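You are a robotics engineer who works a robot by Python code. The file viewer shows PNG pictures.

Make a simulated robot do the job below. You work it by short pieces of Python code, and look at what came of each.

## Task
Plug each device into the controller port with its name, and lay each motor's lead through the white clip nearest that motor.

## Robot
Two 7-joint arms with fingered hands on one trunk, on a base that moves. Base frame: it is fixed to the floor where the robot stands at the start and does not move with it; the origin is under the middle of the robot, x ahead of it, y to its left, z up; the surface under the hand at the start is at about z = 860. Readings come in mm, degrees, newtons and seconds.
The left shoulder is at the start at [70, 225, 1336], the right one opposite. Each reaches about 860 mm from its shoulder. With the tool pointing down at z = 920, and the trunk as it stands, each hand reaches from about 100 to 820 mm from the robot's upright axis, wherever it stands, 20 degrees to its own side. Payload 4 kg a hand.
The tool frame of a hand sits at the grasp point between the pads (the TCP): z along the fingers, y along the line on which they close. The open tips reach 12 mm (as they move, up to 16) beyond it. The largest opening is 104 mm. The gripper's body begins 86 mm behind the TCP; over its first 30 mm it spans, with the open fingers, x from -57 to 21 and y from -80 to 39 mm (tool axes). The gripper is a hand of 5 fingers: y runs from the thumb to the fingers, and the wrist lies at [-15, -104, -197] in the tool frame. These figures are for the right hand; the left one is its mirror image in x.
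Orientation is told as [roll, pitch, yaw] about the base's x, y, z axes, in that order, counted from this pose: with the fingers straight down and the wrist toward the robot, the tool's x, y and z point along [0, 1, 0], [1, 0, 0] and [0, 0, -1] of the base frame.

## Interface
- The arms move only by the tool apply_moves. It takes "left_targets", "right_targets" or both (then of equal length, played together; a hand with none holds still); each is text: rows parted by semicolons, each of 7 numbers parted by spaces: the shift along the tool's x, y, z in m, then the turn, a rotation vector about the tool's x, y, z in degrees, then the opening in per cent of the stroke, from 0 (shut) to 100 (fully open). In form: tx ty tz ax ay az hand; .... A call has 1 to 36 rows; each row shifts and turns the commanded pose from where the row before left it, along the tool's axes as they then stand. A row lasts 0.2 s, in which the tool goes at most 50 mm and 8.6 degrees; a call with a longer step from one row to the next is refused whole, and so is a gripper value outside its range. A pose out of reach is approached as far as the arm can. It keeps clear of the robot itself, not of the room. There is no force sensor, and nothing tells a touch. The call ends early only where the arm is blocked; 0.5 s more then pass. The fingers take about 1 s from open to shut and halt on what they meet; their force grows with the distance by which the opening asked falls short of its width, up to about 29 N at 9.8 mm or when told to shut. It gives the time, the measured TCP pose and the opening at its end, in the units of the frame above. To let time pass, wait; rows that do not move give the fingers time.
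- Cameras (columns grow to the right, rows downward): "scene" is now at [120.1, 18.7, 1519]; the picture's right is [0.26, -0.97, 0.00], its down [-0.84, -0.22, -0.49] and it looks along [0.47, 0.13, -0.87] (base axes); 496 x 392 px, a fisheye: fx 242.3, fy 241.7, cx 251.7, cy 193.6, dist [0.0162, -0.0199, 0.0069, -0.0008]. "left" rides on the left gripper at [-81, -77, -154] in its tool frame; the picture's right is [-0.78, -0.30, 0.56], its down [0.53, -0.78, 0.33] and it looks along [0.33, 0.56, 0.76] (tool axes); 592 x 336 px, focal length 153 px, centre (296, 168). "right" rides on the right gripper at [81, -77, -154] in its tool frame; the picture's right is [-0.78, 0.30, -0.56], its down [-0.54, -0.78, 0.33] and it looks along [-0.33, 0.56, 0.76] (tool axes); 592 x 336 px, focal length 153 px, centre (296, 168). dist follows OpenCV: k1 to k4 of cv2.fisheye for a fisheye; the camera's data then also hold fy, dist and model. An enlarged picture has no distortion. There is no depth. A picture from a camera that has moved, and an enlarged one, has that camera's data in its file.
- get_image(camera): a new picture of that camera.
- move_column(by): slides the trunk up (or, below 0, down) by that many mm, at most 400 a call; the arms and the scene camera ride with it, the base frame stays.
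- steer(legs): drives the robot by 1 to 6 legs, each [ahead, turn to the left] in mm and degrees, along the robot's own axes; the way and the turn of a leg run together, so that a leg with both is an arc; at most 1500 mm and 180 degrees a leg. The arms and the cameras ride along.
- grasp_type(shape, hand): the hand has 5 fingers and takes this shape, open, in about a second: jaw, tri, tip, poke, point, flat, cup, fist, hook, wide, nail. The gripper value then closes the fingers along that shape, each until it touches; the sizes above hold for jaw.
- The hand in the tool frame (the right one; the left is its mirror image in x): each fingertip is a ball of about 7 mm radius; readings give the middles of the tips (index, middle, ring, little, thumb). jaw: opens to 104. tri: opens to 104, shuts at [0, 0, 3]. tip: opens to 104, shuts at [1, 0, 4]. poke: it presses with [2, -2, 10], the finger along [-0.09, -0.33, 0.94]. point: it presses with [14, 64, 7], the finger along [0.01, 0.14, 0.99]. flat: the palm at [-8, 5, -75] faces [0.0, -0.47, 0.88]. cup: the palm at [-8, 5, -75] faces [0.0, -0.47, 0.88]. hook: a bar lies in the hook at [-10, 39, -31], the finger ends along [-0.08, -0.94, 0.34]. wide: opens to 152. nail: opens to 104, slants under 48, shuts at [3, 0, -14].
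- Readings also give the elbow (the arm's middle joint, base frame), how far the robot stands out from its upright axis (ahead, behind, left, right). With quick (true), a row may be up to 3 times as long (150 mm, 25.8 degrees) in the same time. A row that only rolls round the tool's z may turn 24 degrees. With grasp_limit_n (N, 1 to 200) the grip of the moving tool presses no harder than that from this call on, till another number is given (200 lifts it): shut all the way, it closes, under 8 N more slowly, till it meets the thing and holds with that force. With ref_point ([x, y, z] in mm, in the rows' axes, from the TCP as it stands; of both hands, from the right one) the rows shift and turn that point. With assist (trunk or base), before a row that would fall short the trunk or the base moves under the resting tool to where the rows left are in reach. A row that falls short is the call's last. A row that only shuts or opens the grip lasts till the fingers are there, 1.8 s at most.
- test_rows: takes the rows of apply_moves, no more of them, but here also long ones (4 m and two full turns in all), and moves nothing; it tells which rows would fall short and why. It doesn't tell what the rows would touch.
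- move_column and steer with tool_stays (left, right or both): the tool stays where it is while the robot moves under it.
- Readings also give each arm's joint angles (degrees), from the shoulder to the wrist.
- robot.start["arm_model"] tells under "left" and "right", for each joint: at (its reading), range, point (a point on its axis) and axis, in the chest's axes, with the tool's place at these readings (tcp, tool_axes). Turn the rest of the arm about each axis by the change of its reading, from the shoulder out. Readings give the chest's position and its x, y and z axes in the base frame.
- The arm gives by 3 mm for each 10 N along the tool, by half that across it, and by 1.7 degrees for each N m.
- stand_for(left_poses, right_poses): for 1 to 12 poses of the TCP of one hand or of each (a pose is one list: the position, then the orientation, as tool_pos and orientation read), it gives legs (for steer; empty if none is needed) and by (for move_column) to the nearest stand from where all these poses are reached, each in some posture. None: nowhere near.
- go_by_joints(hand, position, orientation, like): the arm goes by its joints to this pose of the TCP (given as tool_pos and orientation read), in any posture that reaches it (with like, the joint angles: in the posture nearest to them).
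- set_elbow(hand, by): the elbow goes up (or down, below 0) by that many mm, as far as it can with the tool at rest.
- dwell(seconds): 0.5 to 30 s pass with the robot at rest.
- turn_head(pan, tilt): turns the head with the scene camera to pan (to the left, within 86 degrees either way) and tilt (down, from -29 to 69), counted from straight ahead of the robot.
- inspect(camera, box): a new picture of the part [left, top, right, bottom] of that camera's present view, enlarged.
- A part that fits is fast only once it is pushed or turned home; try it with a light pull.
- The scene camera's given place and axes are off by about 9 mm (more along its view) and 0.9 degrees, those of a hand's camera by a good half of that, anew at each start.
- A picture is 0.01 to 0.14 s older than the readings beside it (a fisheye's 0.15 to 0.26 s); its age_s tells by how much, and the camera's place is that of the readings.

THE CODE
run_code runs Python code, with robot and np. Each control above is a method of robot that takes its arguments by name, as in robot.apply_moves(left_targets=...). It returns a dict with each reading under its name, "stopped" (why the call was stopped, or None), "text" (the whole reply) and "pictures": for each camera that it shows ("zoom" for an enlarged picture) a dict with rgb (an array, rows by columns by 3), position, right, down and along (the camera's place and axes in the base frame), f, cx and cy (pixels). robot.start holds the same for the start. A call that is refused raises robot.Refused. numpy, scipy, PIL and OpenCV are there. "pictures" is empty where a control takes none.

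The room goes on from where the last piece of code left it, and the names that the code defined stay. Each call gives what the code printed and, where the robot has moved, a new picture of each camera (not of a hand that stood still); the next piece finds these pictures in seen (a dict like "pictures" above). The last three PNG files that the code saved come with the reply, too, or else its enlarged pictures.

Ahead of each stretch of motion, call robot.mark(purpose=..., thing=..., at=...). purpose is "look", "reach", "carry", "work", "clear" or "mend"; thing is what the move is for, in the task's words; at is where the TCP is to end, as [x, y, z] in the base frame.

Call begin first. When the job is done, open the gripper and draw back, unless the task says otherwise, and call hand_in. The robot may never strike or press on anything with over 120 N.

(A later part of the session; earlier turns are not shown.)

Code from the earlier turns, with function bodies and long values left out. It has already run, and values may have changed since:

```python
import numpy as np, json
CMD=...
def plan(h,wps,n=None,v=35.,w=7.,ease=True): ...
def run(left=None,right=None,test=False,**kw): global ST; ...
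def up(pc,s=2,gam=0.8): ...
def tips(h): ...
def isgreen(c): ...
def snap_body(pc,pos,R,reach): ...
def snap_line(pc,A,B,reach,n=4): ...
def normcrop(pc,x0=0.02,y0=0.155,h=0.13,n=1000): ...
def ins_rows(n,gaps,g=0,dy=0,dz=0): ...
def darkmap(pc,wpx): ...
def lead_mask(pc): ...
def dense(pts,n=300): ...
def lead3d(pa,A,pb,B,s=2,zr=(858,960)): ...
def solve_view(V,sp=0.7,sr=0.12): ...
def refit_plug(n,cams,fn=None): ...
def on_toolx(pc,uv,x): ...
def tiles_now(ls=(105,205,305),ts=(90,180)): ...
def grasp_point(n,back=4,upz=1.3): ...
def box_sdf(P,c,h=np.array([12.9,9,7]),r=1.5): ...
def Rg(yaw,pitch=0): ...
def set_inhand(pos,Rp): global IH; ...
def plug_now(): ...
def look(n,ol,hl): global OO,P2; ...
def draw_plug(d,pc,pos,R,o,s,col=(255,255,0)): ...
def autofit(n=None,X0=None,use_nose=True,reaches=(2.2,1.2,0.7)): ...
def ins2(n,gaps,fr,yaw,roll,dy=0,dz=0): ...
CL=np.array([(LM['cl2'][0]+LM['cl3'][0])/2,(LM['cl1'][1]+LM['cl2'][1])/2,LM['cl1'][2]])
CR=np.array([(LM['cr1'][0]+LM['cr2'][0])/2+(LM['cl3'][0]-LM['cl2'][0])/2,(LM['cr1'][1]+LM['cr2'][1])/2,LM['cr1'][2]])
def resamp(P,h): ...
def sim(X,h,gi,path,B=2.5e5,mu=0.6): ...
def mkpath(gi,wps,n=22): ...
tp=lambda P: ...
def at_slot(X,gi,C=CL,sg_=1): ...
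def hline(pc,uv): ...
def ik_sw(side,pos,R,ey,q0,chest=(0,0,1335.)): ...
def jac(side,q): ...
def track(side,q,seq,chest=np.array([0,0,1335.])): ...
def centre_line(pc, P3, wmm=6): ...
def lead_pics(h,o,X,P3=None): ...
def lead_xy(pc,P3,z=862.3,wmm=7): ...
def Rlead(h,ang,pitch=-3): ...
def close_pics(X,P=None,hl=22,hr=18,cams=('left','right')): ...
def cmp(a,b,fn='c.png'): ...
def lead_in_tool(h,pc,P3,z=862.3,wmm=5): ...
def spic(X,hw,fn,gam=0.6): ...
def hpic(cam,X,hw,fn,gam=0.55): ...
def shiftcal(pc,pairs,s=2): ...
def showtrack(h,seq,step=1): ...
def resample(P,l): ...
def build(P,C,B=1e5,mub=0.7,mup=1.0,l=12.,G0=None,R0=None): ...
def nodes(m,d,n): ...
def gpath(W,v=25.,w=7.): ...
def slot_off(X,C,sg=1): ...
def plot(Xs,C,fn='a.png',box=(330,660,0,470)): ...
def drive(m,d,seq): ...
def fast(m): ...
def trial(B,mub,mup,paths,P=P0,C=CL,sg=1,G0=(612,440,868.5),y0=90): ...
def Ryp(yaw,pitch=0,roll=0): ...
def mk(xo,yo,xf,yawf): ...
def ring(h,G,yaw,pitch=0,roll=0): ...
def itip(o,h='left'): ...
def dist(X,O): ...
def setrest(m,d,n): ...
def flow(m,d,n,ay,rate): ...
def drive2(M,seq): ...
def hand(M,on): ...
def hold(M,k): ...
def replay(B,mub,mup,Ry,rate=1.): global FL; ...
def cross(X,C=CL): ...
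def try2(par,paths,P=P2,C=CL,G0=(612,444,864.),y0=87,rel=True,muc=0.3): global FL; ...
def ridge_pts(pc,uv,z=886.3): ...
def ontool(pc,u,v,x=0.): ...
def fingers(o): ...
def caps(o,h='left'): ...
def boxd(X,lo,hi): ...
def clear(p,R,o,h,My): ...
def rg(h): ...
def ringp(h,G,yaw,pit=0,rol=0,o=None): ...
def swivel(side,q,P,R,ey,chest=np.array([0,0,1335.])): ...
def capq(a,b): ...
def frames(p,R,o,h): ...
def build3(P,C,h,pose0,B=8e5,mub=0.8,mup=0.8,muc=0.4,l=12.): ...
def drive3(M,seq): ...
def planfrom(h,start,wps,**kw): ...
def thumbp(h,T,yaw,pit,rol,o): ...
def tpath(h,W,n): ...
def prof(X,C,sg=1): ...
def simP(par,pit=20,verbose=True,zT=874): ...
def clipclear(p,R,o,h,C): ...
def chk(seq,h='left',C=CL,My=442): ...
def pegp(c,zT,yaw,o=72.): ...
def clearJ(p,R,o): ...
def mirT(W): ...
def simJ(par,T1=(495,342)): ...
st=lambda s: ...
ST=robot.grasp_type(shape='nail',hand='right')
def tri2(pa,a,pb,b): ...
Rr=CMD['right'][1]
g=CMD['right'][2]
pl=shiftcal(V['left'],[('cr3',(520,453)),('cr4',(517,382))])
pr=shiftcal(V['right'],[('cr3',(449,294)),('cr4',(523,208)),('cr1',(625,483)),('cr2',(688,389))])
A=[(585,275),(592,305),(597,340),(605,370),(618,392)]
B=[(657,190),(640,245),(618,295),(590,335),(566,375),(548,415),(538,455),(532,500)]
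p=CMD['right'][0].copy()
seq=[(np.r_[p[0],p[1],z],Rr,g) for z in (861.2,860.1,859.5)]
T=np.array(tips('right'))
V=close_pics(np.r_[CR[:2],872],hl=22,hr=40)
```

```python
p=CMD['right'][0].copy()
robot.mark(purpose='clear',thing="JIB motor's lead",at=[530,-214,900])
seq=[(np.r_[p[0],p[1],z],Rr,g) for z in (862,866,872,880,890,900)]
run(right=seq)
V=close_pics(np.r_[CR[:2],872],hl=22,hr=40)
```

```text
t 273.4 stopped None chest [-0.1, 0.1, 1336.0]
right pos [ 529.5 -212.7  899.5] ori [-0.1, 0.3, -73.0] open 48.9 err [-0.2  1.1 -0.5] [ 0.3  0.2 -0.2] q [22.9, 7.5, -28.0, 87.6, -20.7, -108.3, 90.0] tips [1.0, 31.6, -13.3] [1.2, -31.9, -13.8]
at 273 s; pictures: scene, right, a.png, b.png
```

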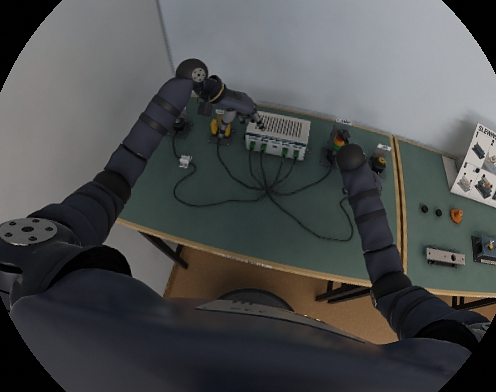

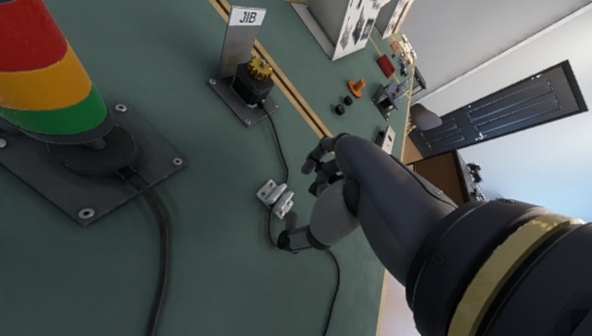

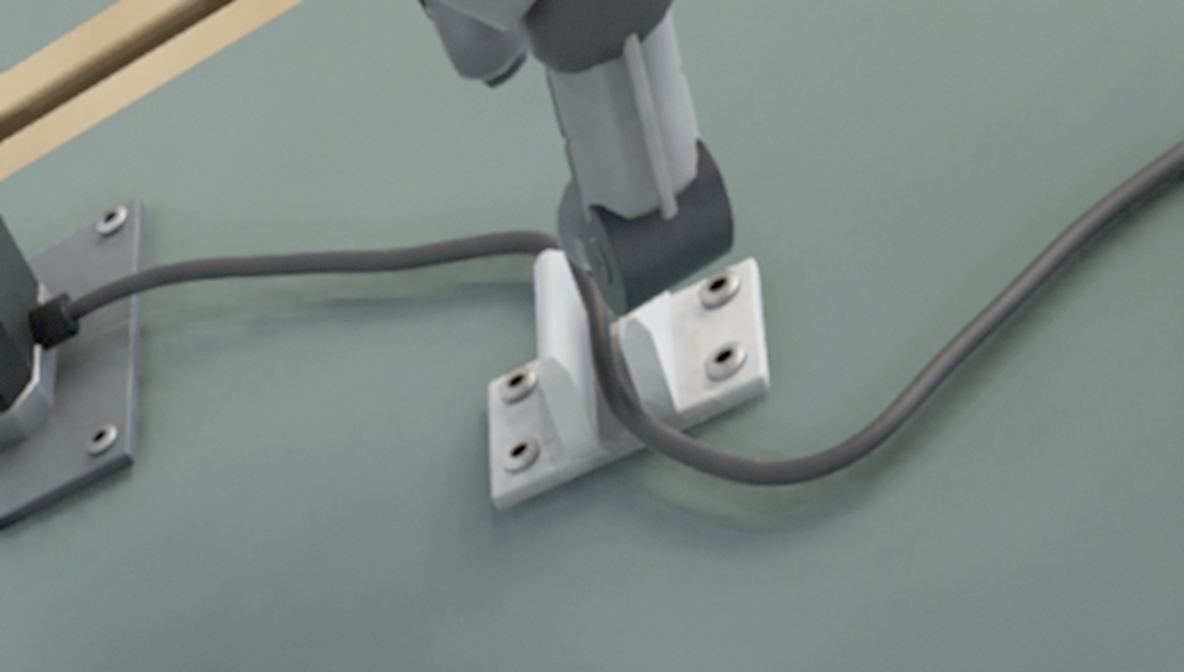

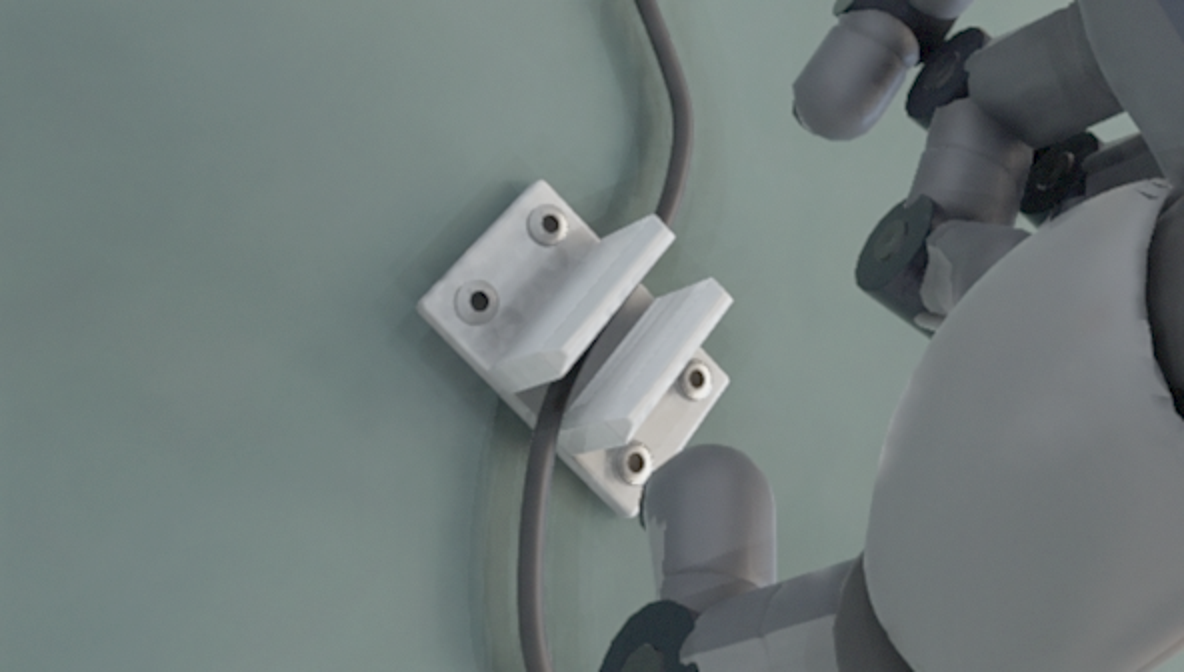

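```python
pl=shiftcal(V['left'],[('cr3',(520,453)),('cr4',(517,382)),('cr1',(725,360)),('cr2',(719,288))])
pr=shiftcal(V['right'],[('cr3',(479,301)),('cr4',(549,224)),('cr1',(636,463)),('cr2',(696,379))])
A=[(480,245),(530,241),(588,290),(598,320),(604,352),(615,388),(640,422),(690,452),(760,472)]
B=[(645,5),(672,70),(683,130),(676,185),(662,222),(630,280),(597,330),(568,378),(550,415),(539,470),(531,540),(531,610),(540,668)]
print(lead3d(pl,A,pr,B,zr=(858,890)))
```

```text
shift [[1.7, 2.1], [1.6, 1.5], [2.5, 2.2], [2.7, 2.3]]
shift [[4.6, -4.4], [3.7, -3.9], [5.5, -3.9], [4.5, -3.6]]
[[ 557.8 -261.   868.     0.2]
 [ 544.4 -234.9  882.     0.2]
 [ 538.1 -234.3  868.2    0.2]
 [ 536.6 -225.1  868.5    0.3]
 [ 535.8 -216.   868.8    0.3]
 [ 534.4 -206.5  868.2    0.2]
 [ 528.2 -182.6  878.5    0. ]
 [ 522.7 -183.5  868.     0.3]
 [ 512.1 -174.1  866.2    0. ]]
at 273 s; pictures: none, as the robot has not moved
```

```python
pR=CMD['right'][0].copy();pL=CMD['left'][0].copy()
sR=plan('right',[(pR+[-8,0,45],Ryp(-68),62),([470,-235,1010],Ryp(-48),100),([420,-255,1050],Ryp(-30),100)],n=10)
sL=plan('left',[([460,190,1060],Ryp(-40),100)],n=10)
run(left=sL,right=sR,test=True)
o=showtrack('right',sR,3);o=showtrack('left',sL,3)
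```

```text
every row is in reach
left fingertips at the last pose, as now bent (base frame): [[505.0, 153.0, 1057.0], [463.0, 200.0, 1106.0], [471.0, 214.0, 1114.0], [477.0, 223.0, 1121.0], [415.0, 228.0, 1057.0]]
right fingertips at the last pose, as now bent (base frame): [[450.0, -270.0, 1064.0], [414.0, -260.0, 1099.0], [403.0, -273.0, 1107.0], [396.0, -283.0, 1114.0], [394.0, -238.0, 1066.0]]
0 [ 528. -214.  918.] [  23.    8.  -28.   91.  -20. -110.   88.] el [ 215. -264. 1041.] wr [ 480. -120. 1115.]
3 [ 503. -220.  977.] [  22.   14.  -29.  108.  -16. -116.   76.] el [ 205. -298. 1042.] wr [ 436. -138. 1174.]
6 [ 455. -241. 1024.] [  17.   24.  -25.  127.   -6. -117.   64.] el [ 174. -352. 1048.] wr [ 368. -181. 1221.]
9 [ 420. -255. 1050.] [  12.   31.  -19.  138.    5. -115.   56.] el [ 147. -389. 1059.] wr [ 322. -216. 1247.]
0 [ 558.  162. 1027.] [ 36.  29. -25.  94.  62. -84. -33.] el [ 258.  376. 1109.] wr [ 522.  262. 1225.]
3 [ 525.  171. 1038.] [ 30.  32. -22. 105.  59. -84. -22.] el [ 229.  394. 1100.] wr [ 477.  266. 1236.]
6 [ 488.  182. 1051.] [ 24.  35. -18. 117.  55. -86. -10.] el [ 198.  411. 1094.] wr [ 427.  268. 1248.]
9 [ 460.  190. 1060.] [ 19.  37. -15. 125.  52. -88.  -1.] el [ 176.  421. 1091.] wr [ 390.  269. 1257.]
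at 273 s; pictures: scene
```

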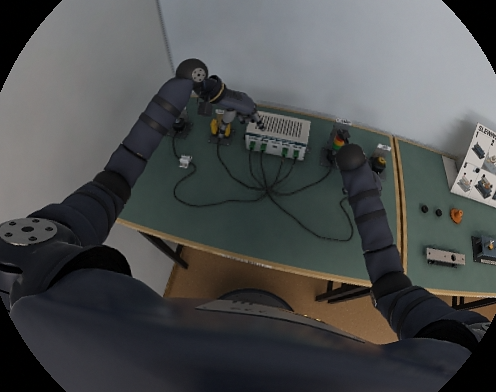

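```python
print(CL)
spic(np.r_[CL[:2],872],22,'a.png')
spic(np.array([625,75,890]),42,'b.png')
z=robot.inspect(camera='scene',box=[150,90,410,260])
from PIL import Image
Image.fromarray(z['pictures']['zoom']['rgb']).resize((1300,850),Image.LANCZOS).save('c.png')
```

```text
[533.1 357.1 866.1]
at 273 s; pictures: a.png, b.png, c.png
```

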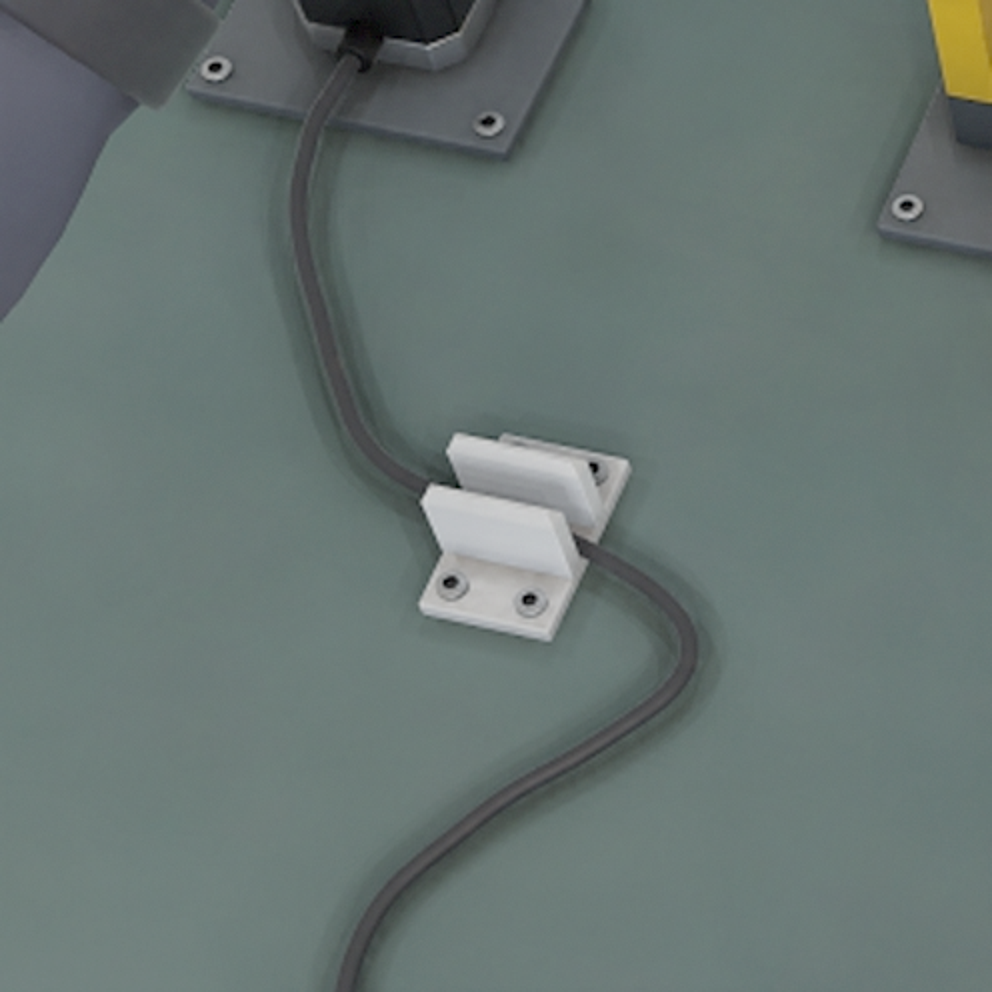

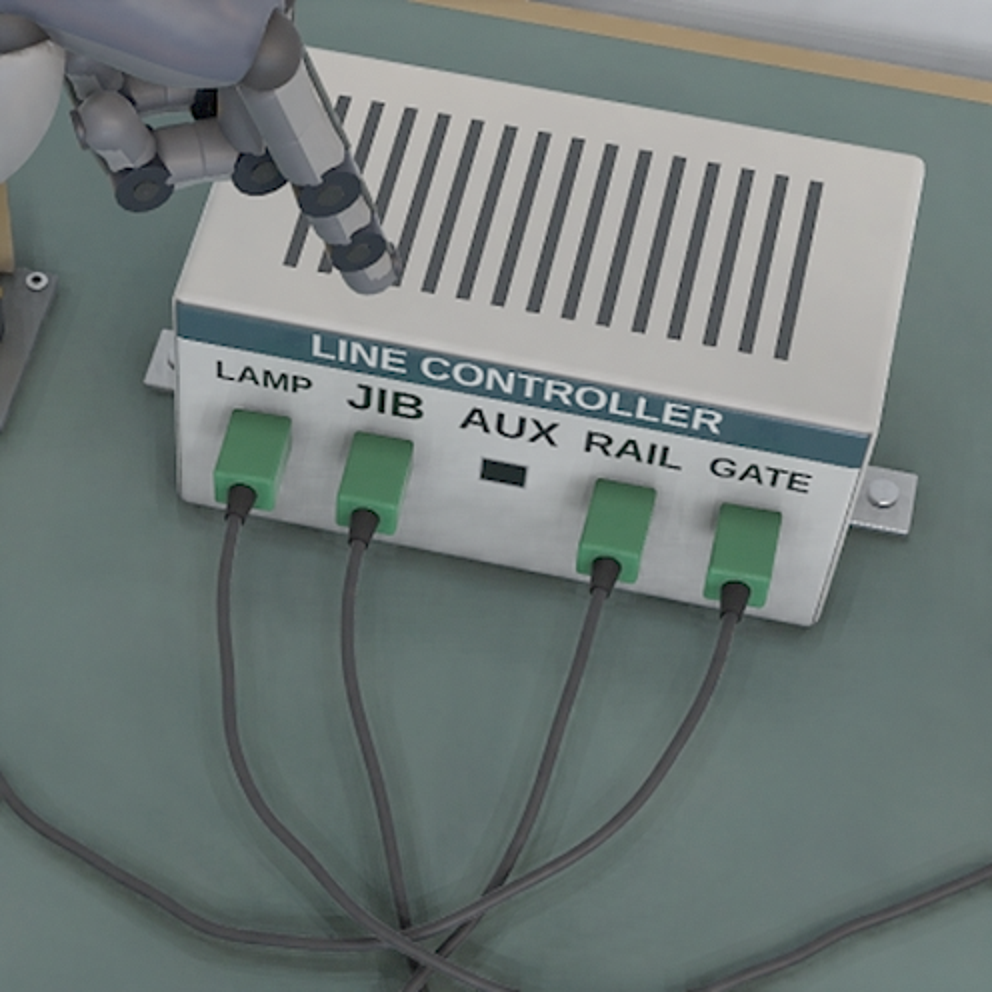

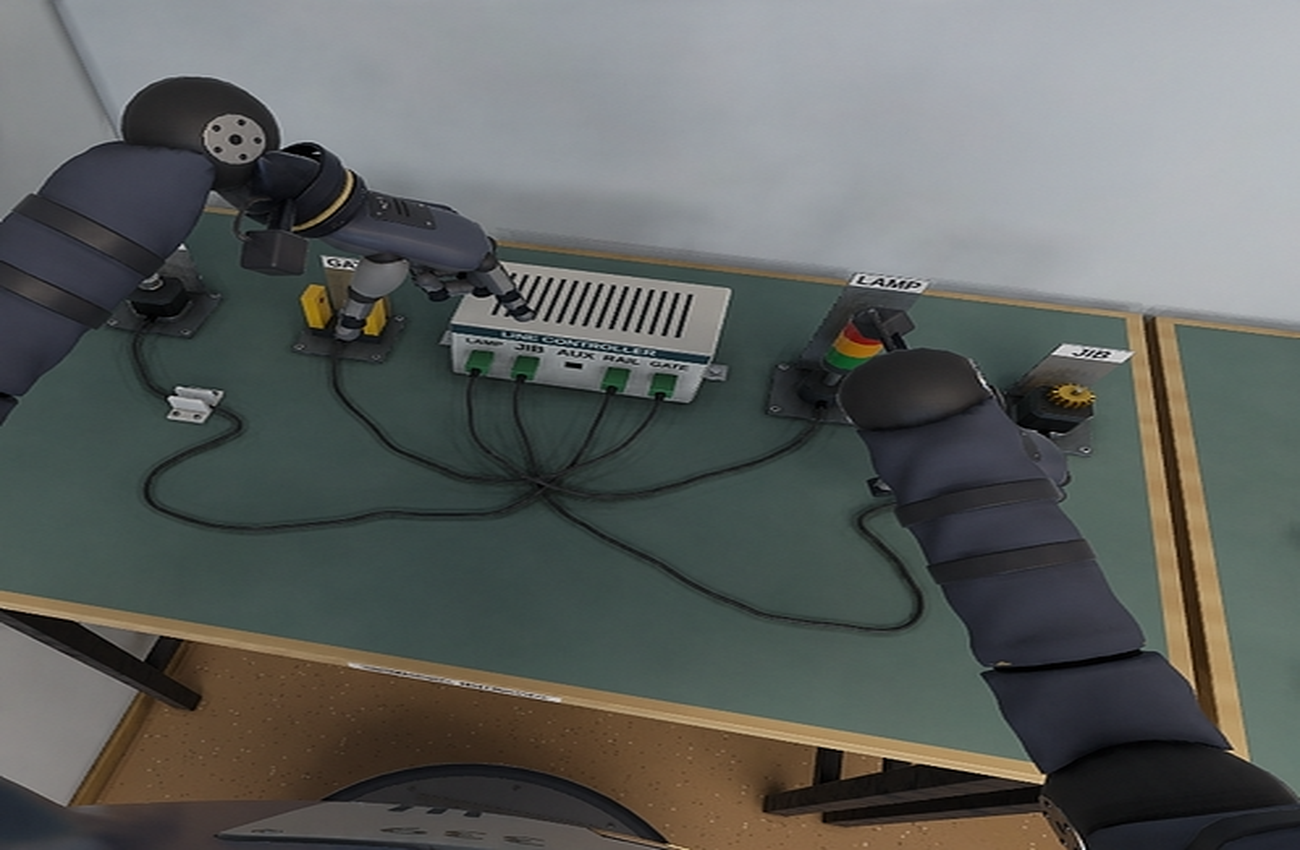

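```python
robot.mark(purpose='clear',thing='leads, clips and controller',at=[420,-255,1050])
run(left=sL,right=sR)
spic(np.r_[CR[:2],872],22,'a.png')
spic(np.array([505,75,865]),22,'b.png')
z=robot.inspect(camera='scene',box=[150,40,410,300])
Image.fromarray(z['pictures']['zoom']['rgb']).resize((1200,1200),Image.LANCZOS).save('c.png')
```

```text
t 275.9 stopped None chest [0.9, -0.5, 1335.1]
left pos [ 460.   190.  1058.7] ori [-0.3, -0.1, -39.9] open 98.7 err [ 0.   0.  -1.3] [-0.3  0.1  0.1] q [18.8, 37.8, -15.0, 124.8, 52.0, -87.0, -0.8] tips [0.1, 58.4, 1.8] [0.0, -58.9, 1.8]
right pos [ 421.2 -254.9 1051.6] ori [-0.1, 0.1, -30.0] open 104.0 err [1.2 0.1 1.6] [-0.   0.1  0. ] q [8.3, 17.7, -11.2, 137.9, -6.4, -115.0, 39.7] tips [1.3, 58.6, 1.8] [0.0, -60.0, 1.1]
at 276 s; pictures: scene, right, left, a.png, b.png, c.png
```

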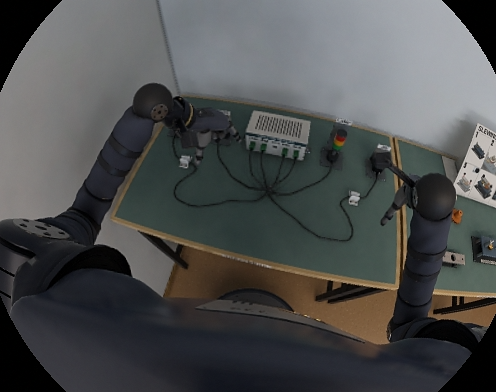

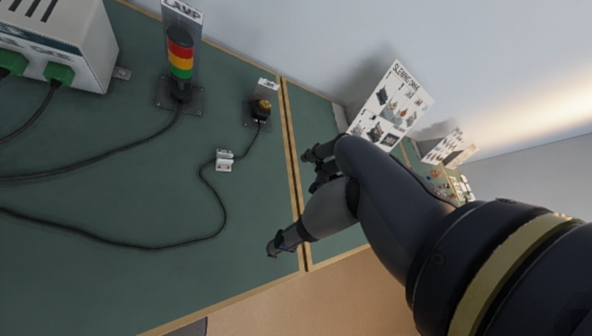

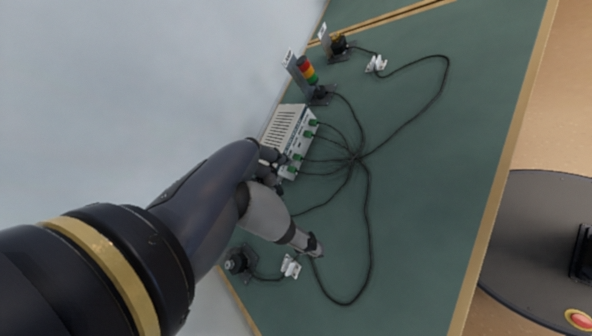

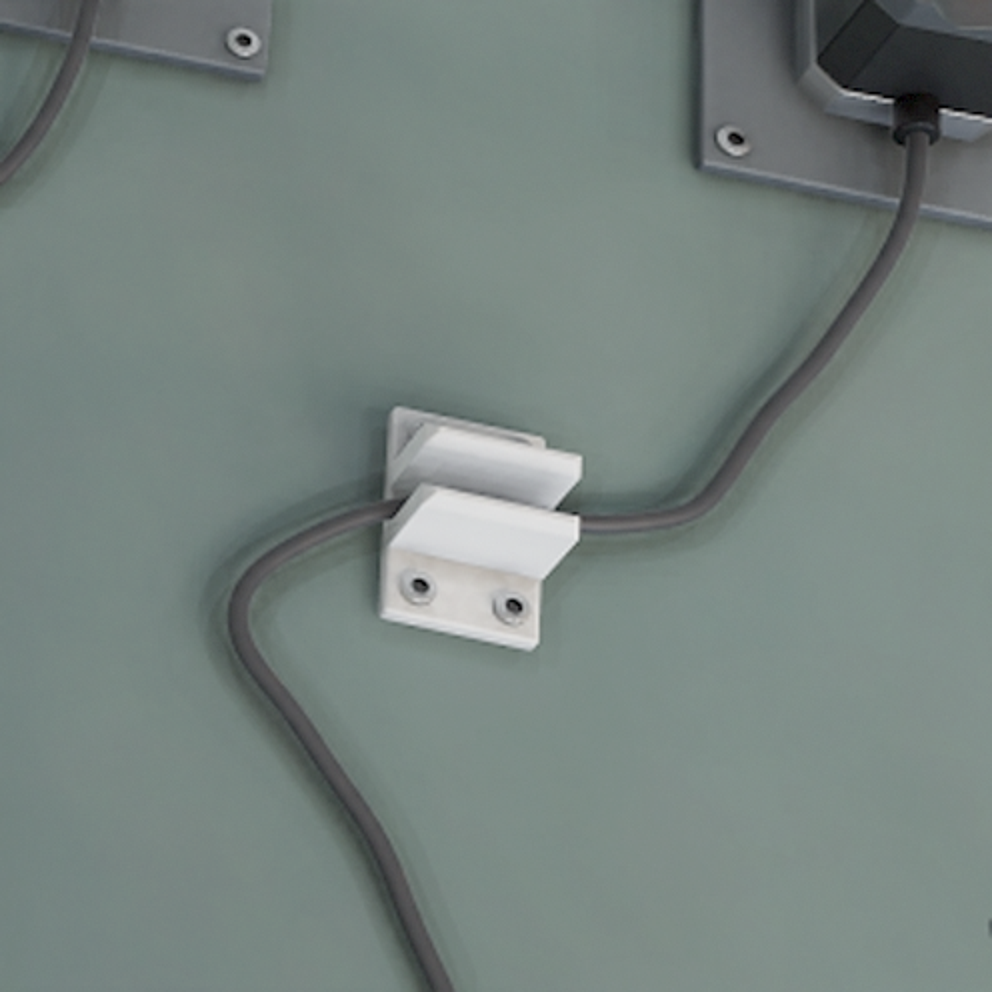

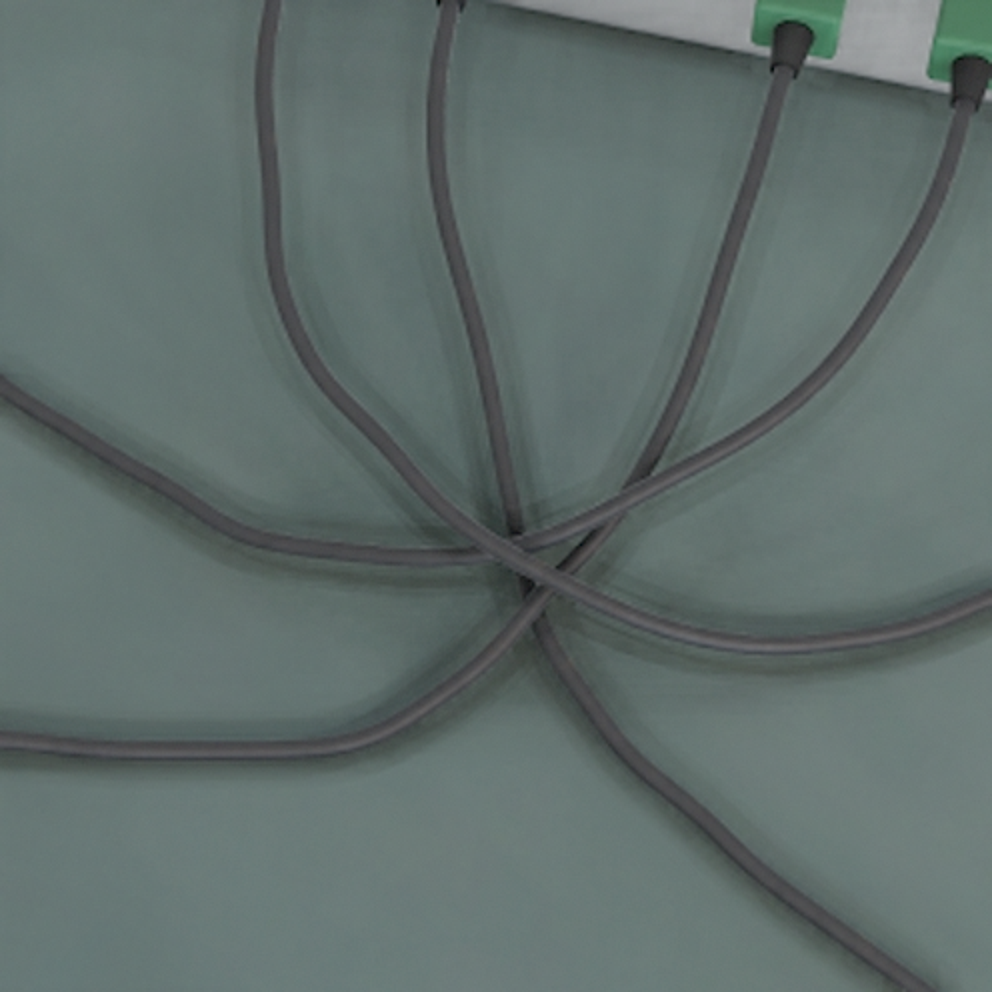

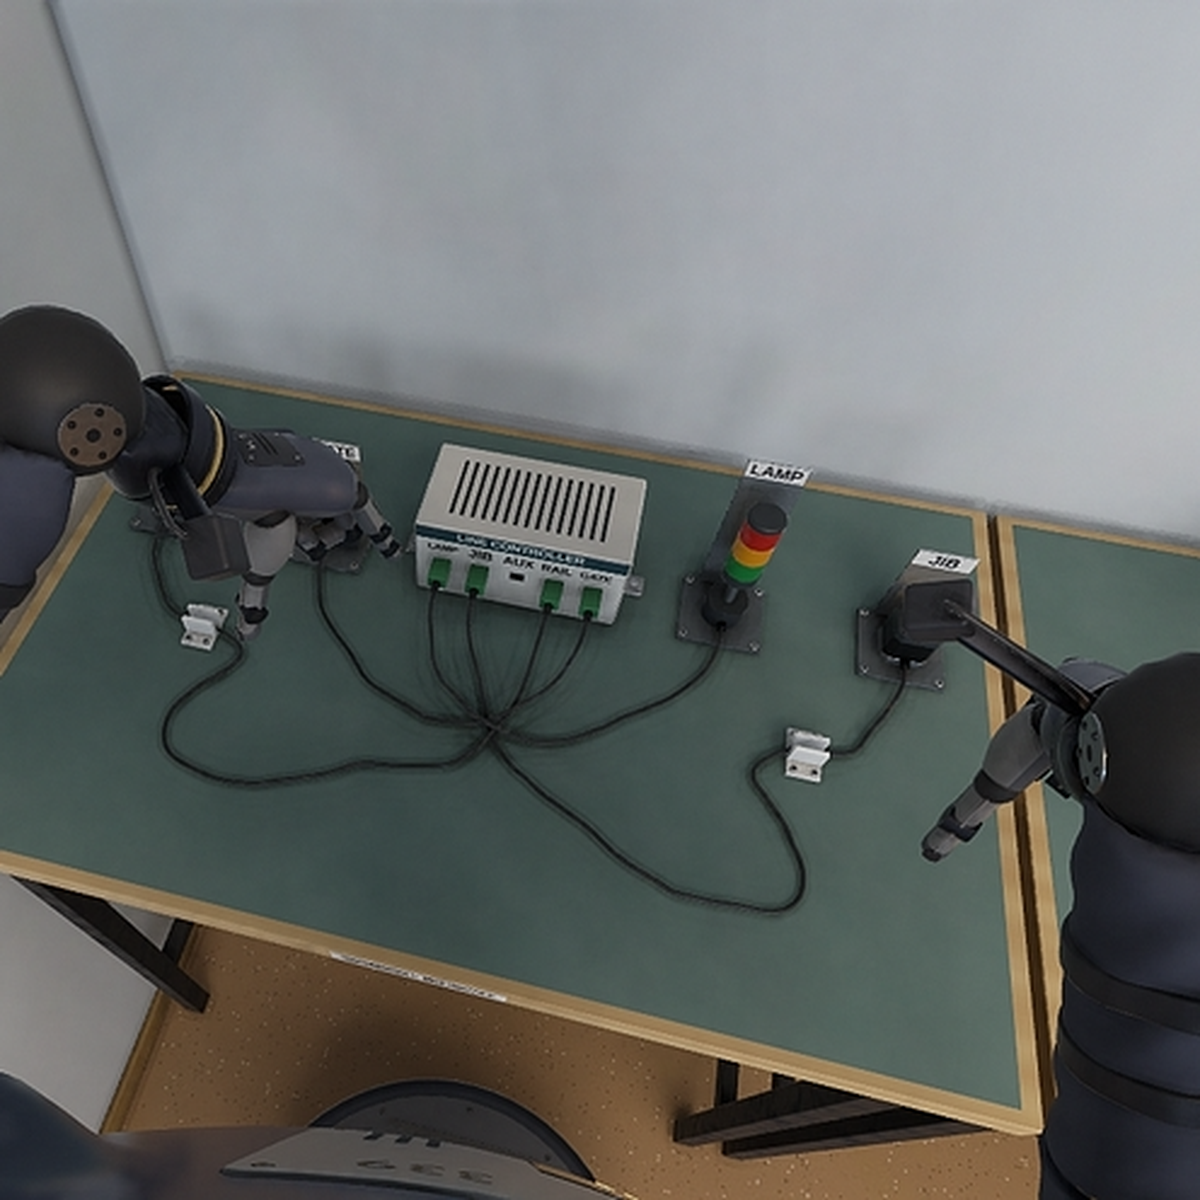

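```python
for bx,fn in (([275,110,345,185],'a.png'),([250,240,330,290],'b.png')):
    z=robot.inspect(camera='left',box=bx);a=z['pictures']['zoom']['rgb']
    im,d=up(z['pictures']['zoom'],2,0.6);im.save(fn)
spic(np.array([625,75,890]),36,'c.png')
```

```text
at 276 s; pictures: a.png, b.png, c.png
```

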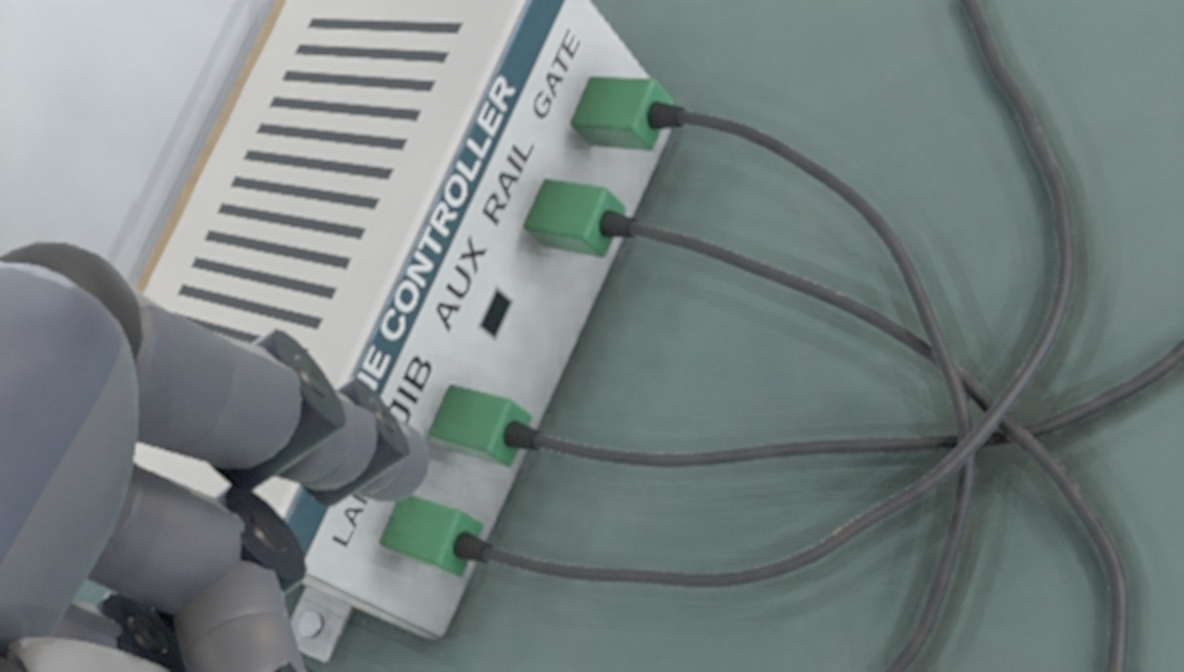

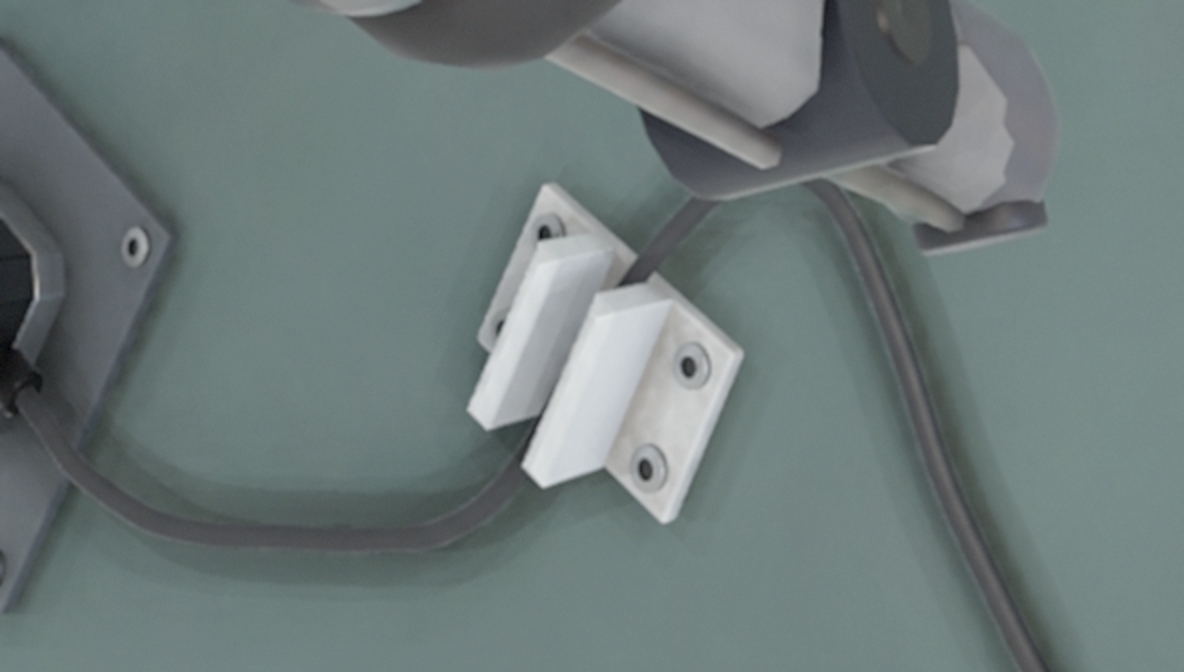

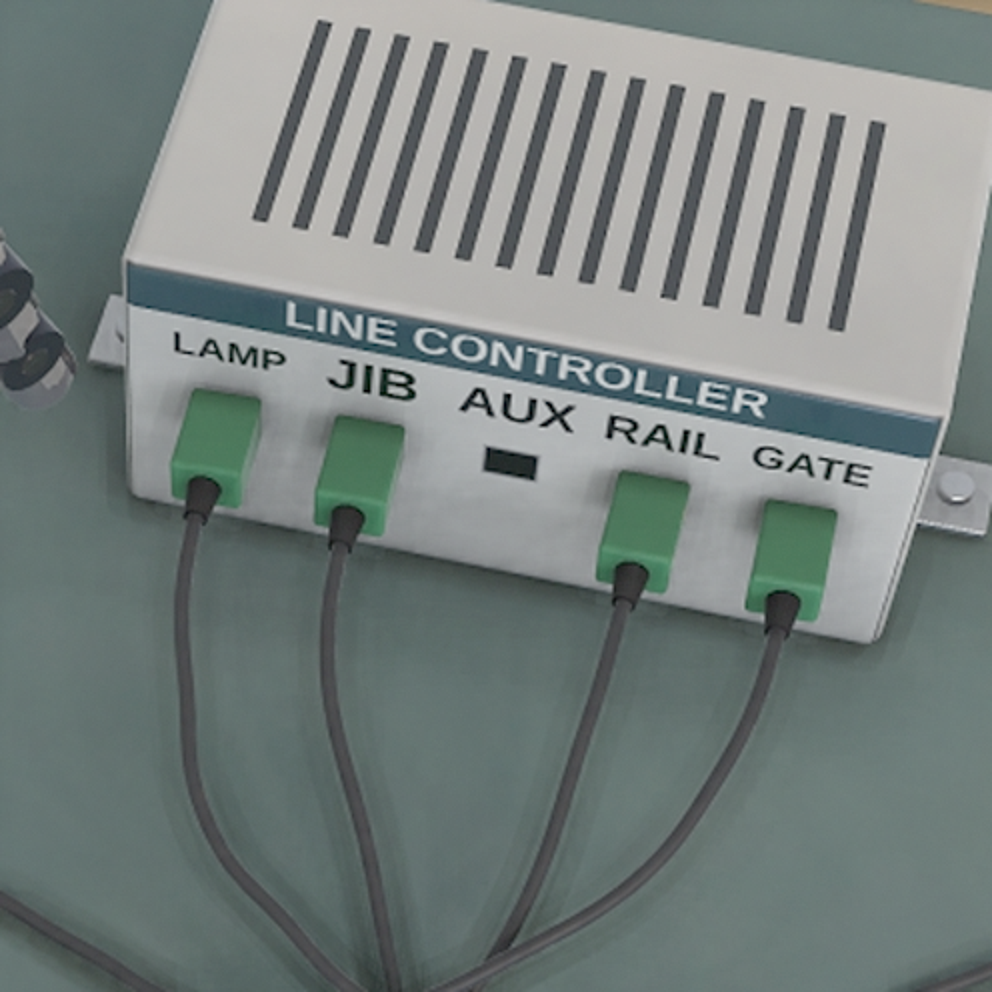

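Request:
hand_in()

```text
Handed in.
```

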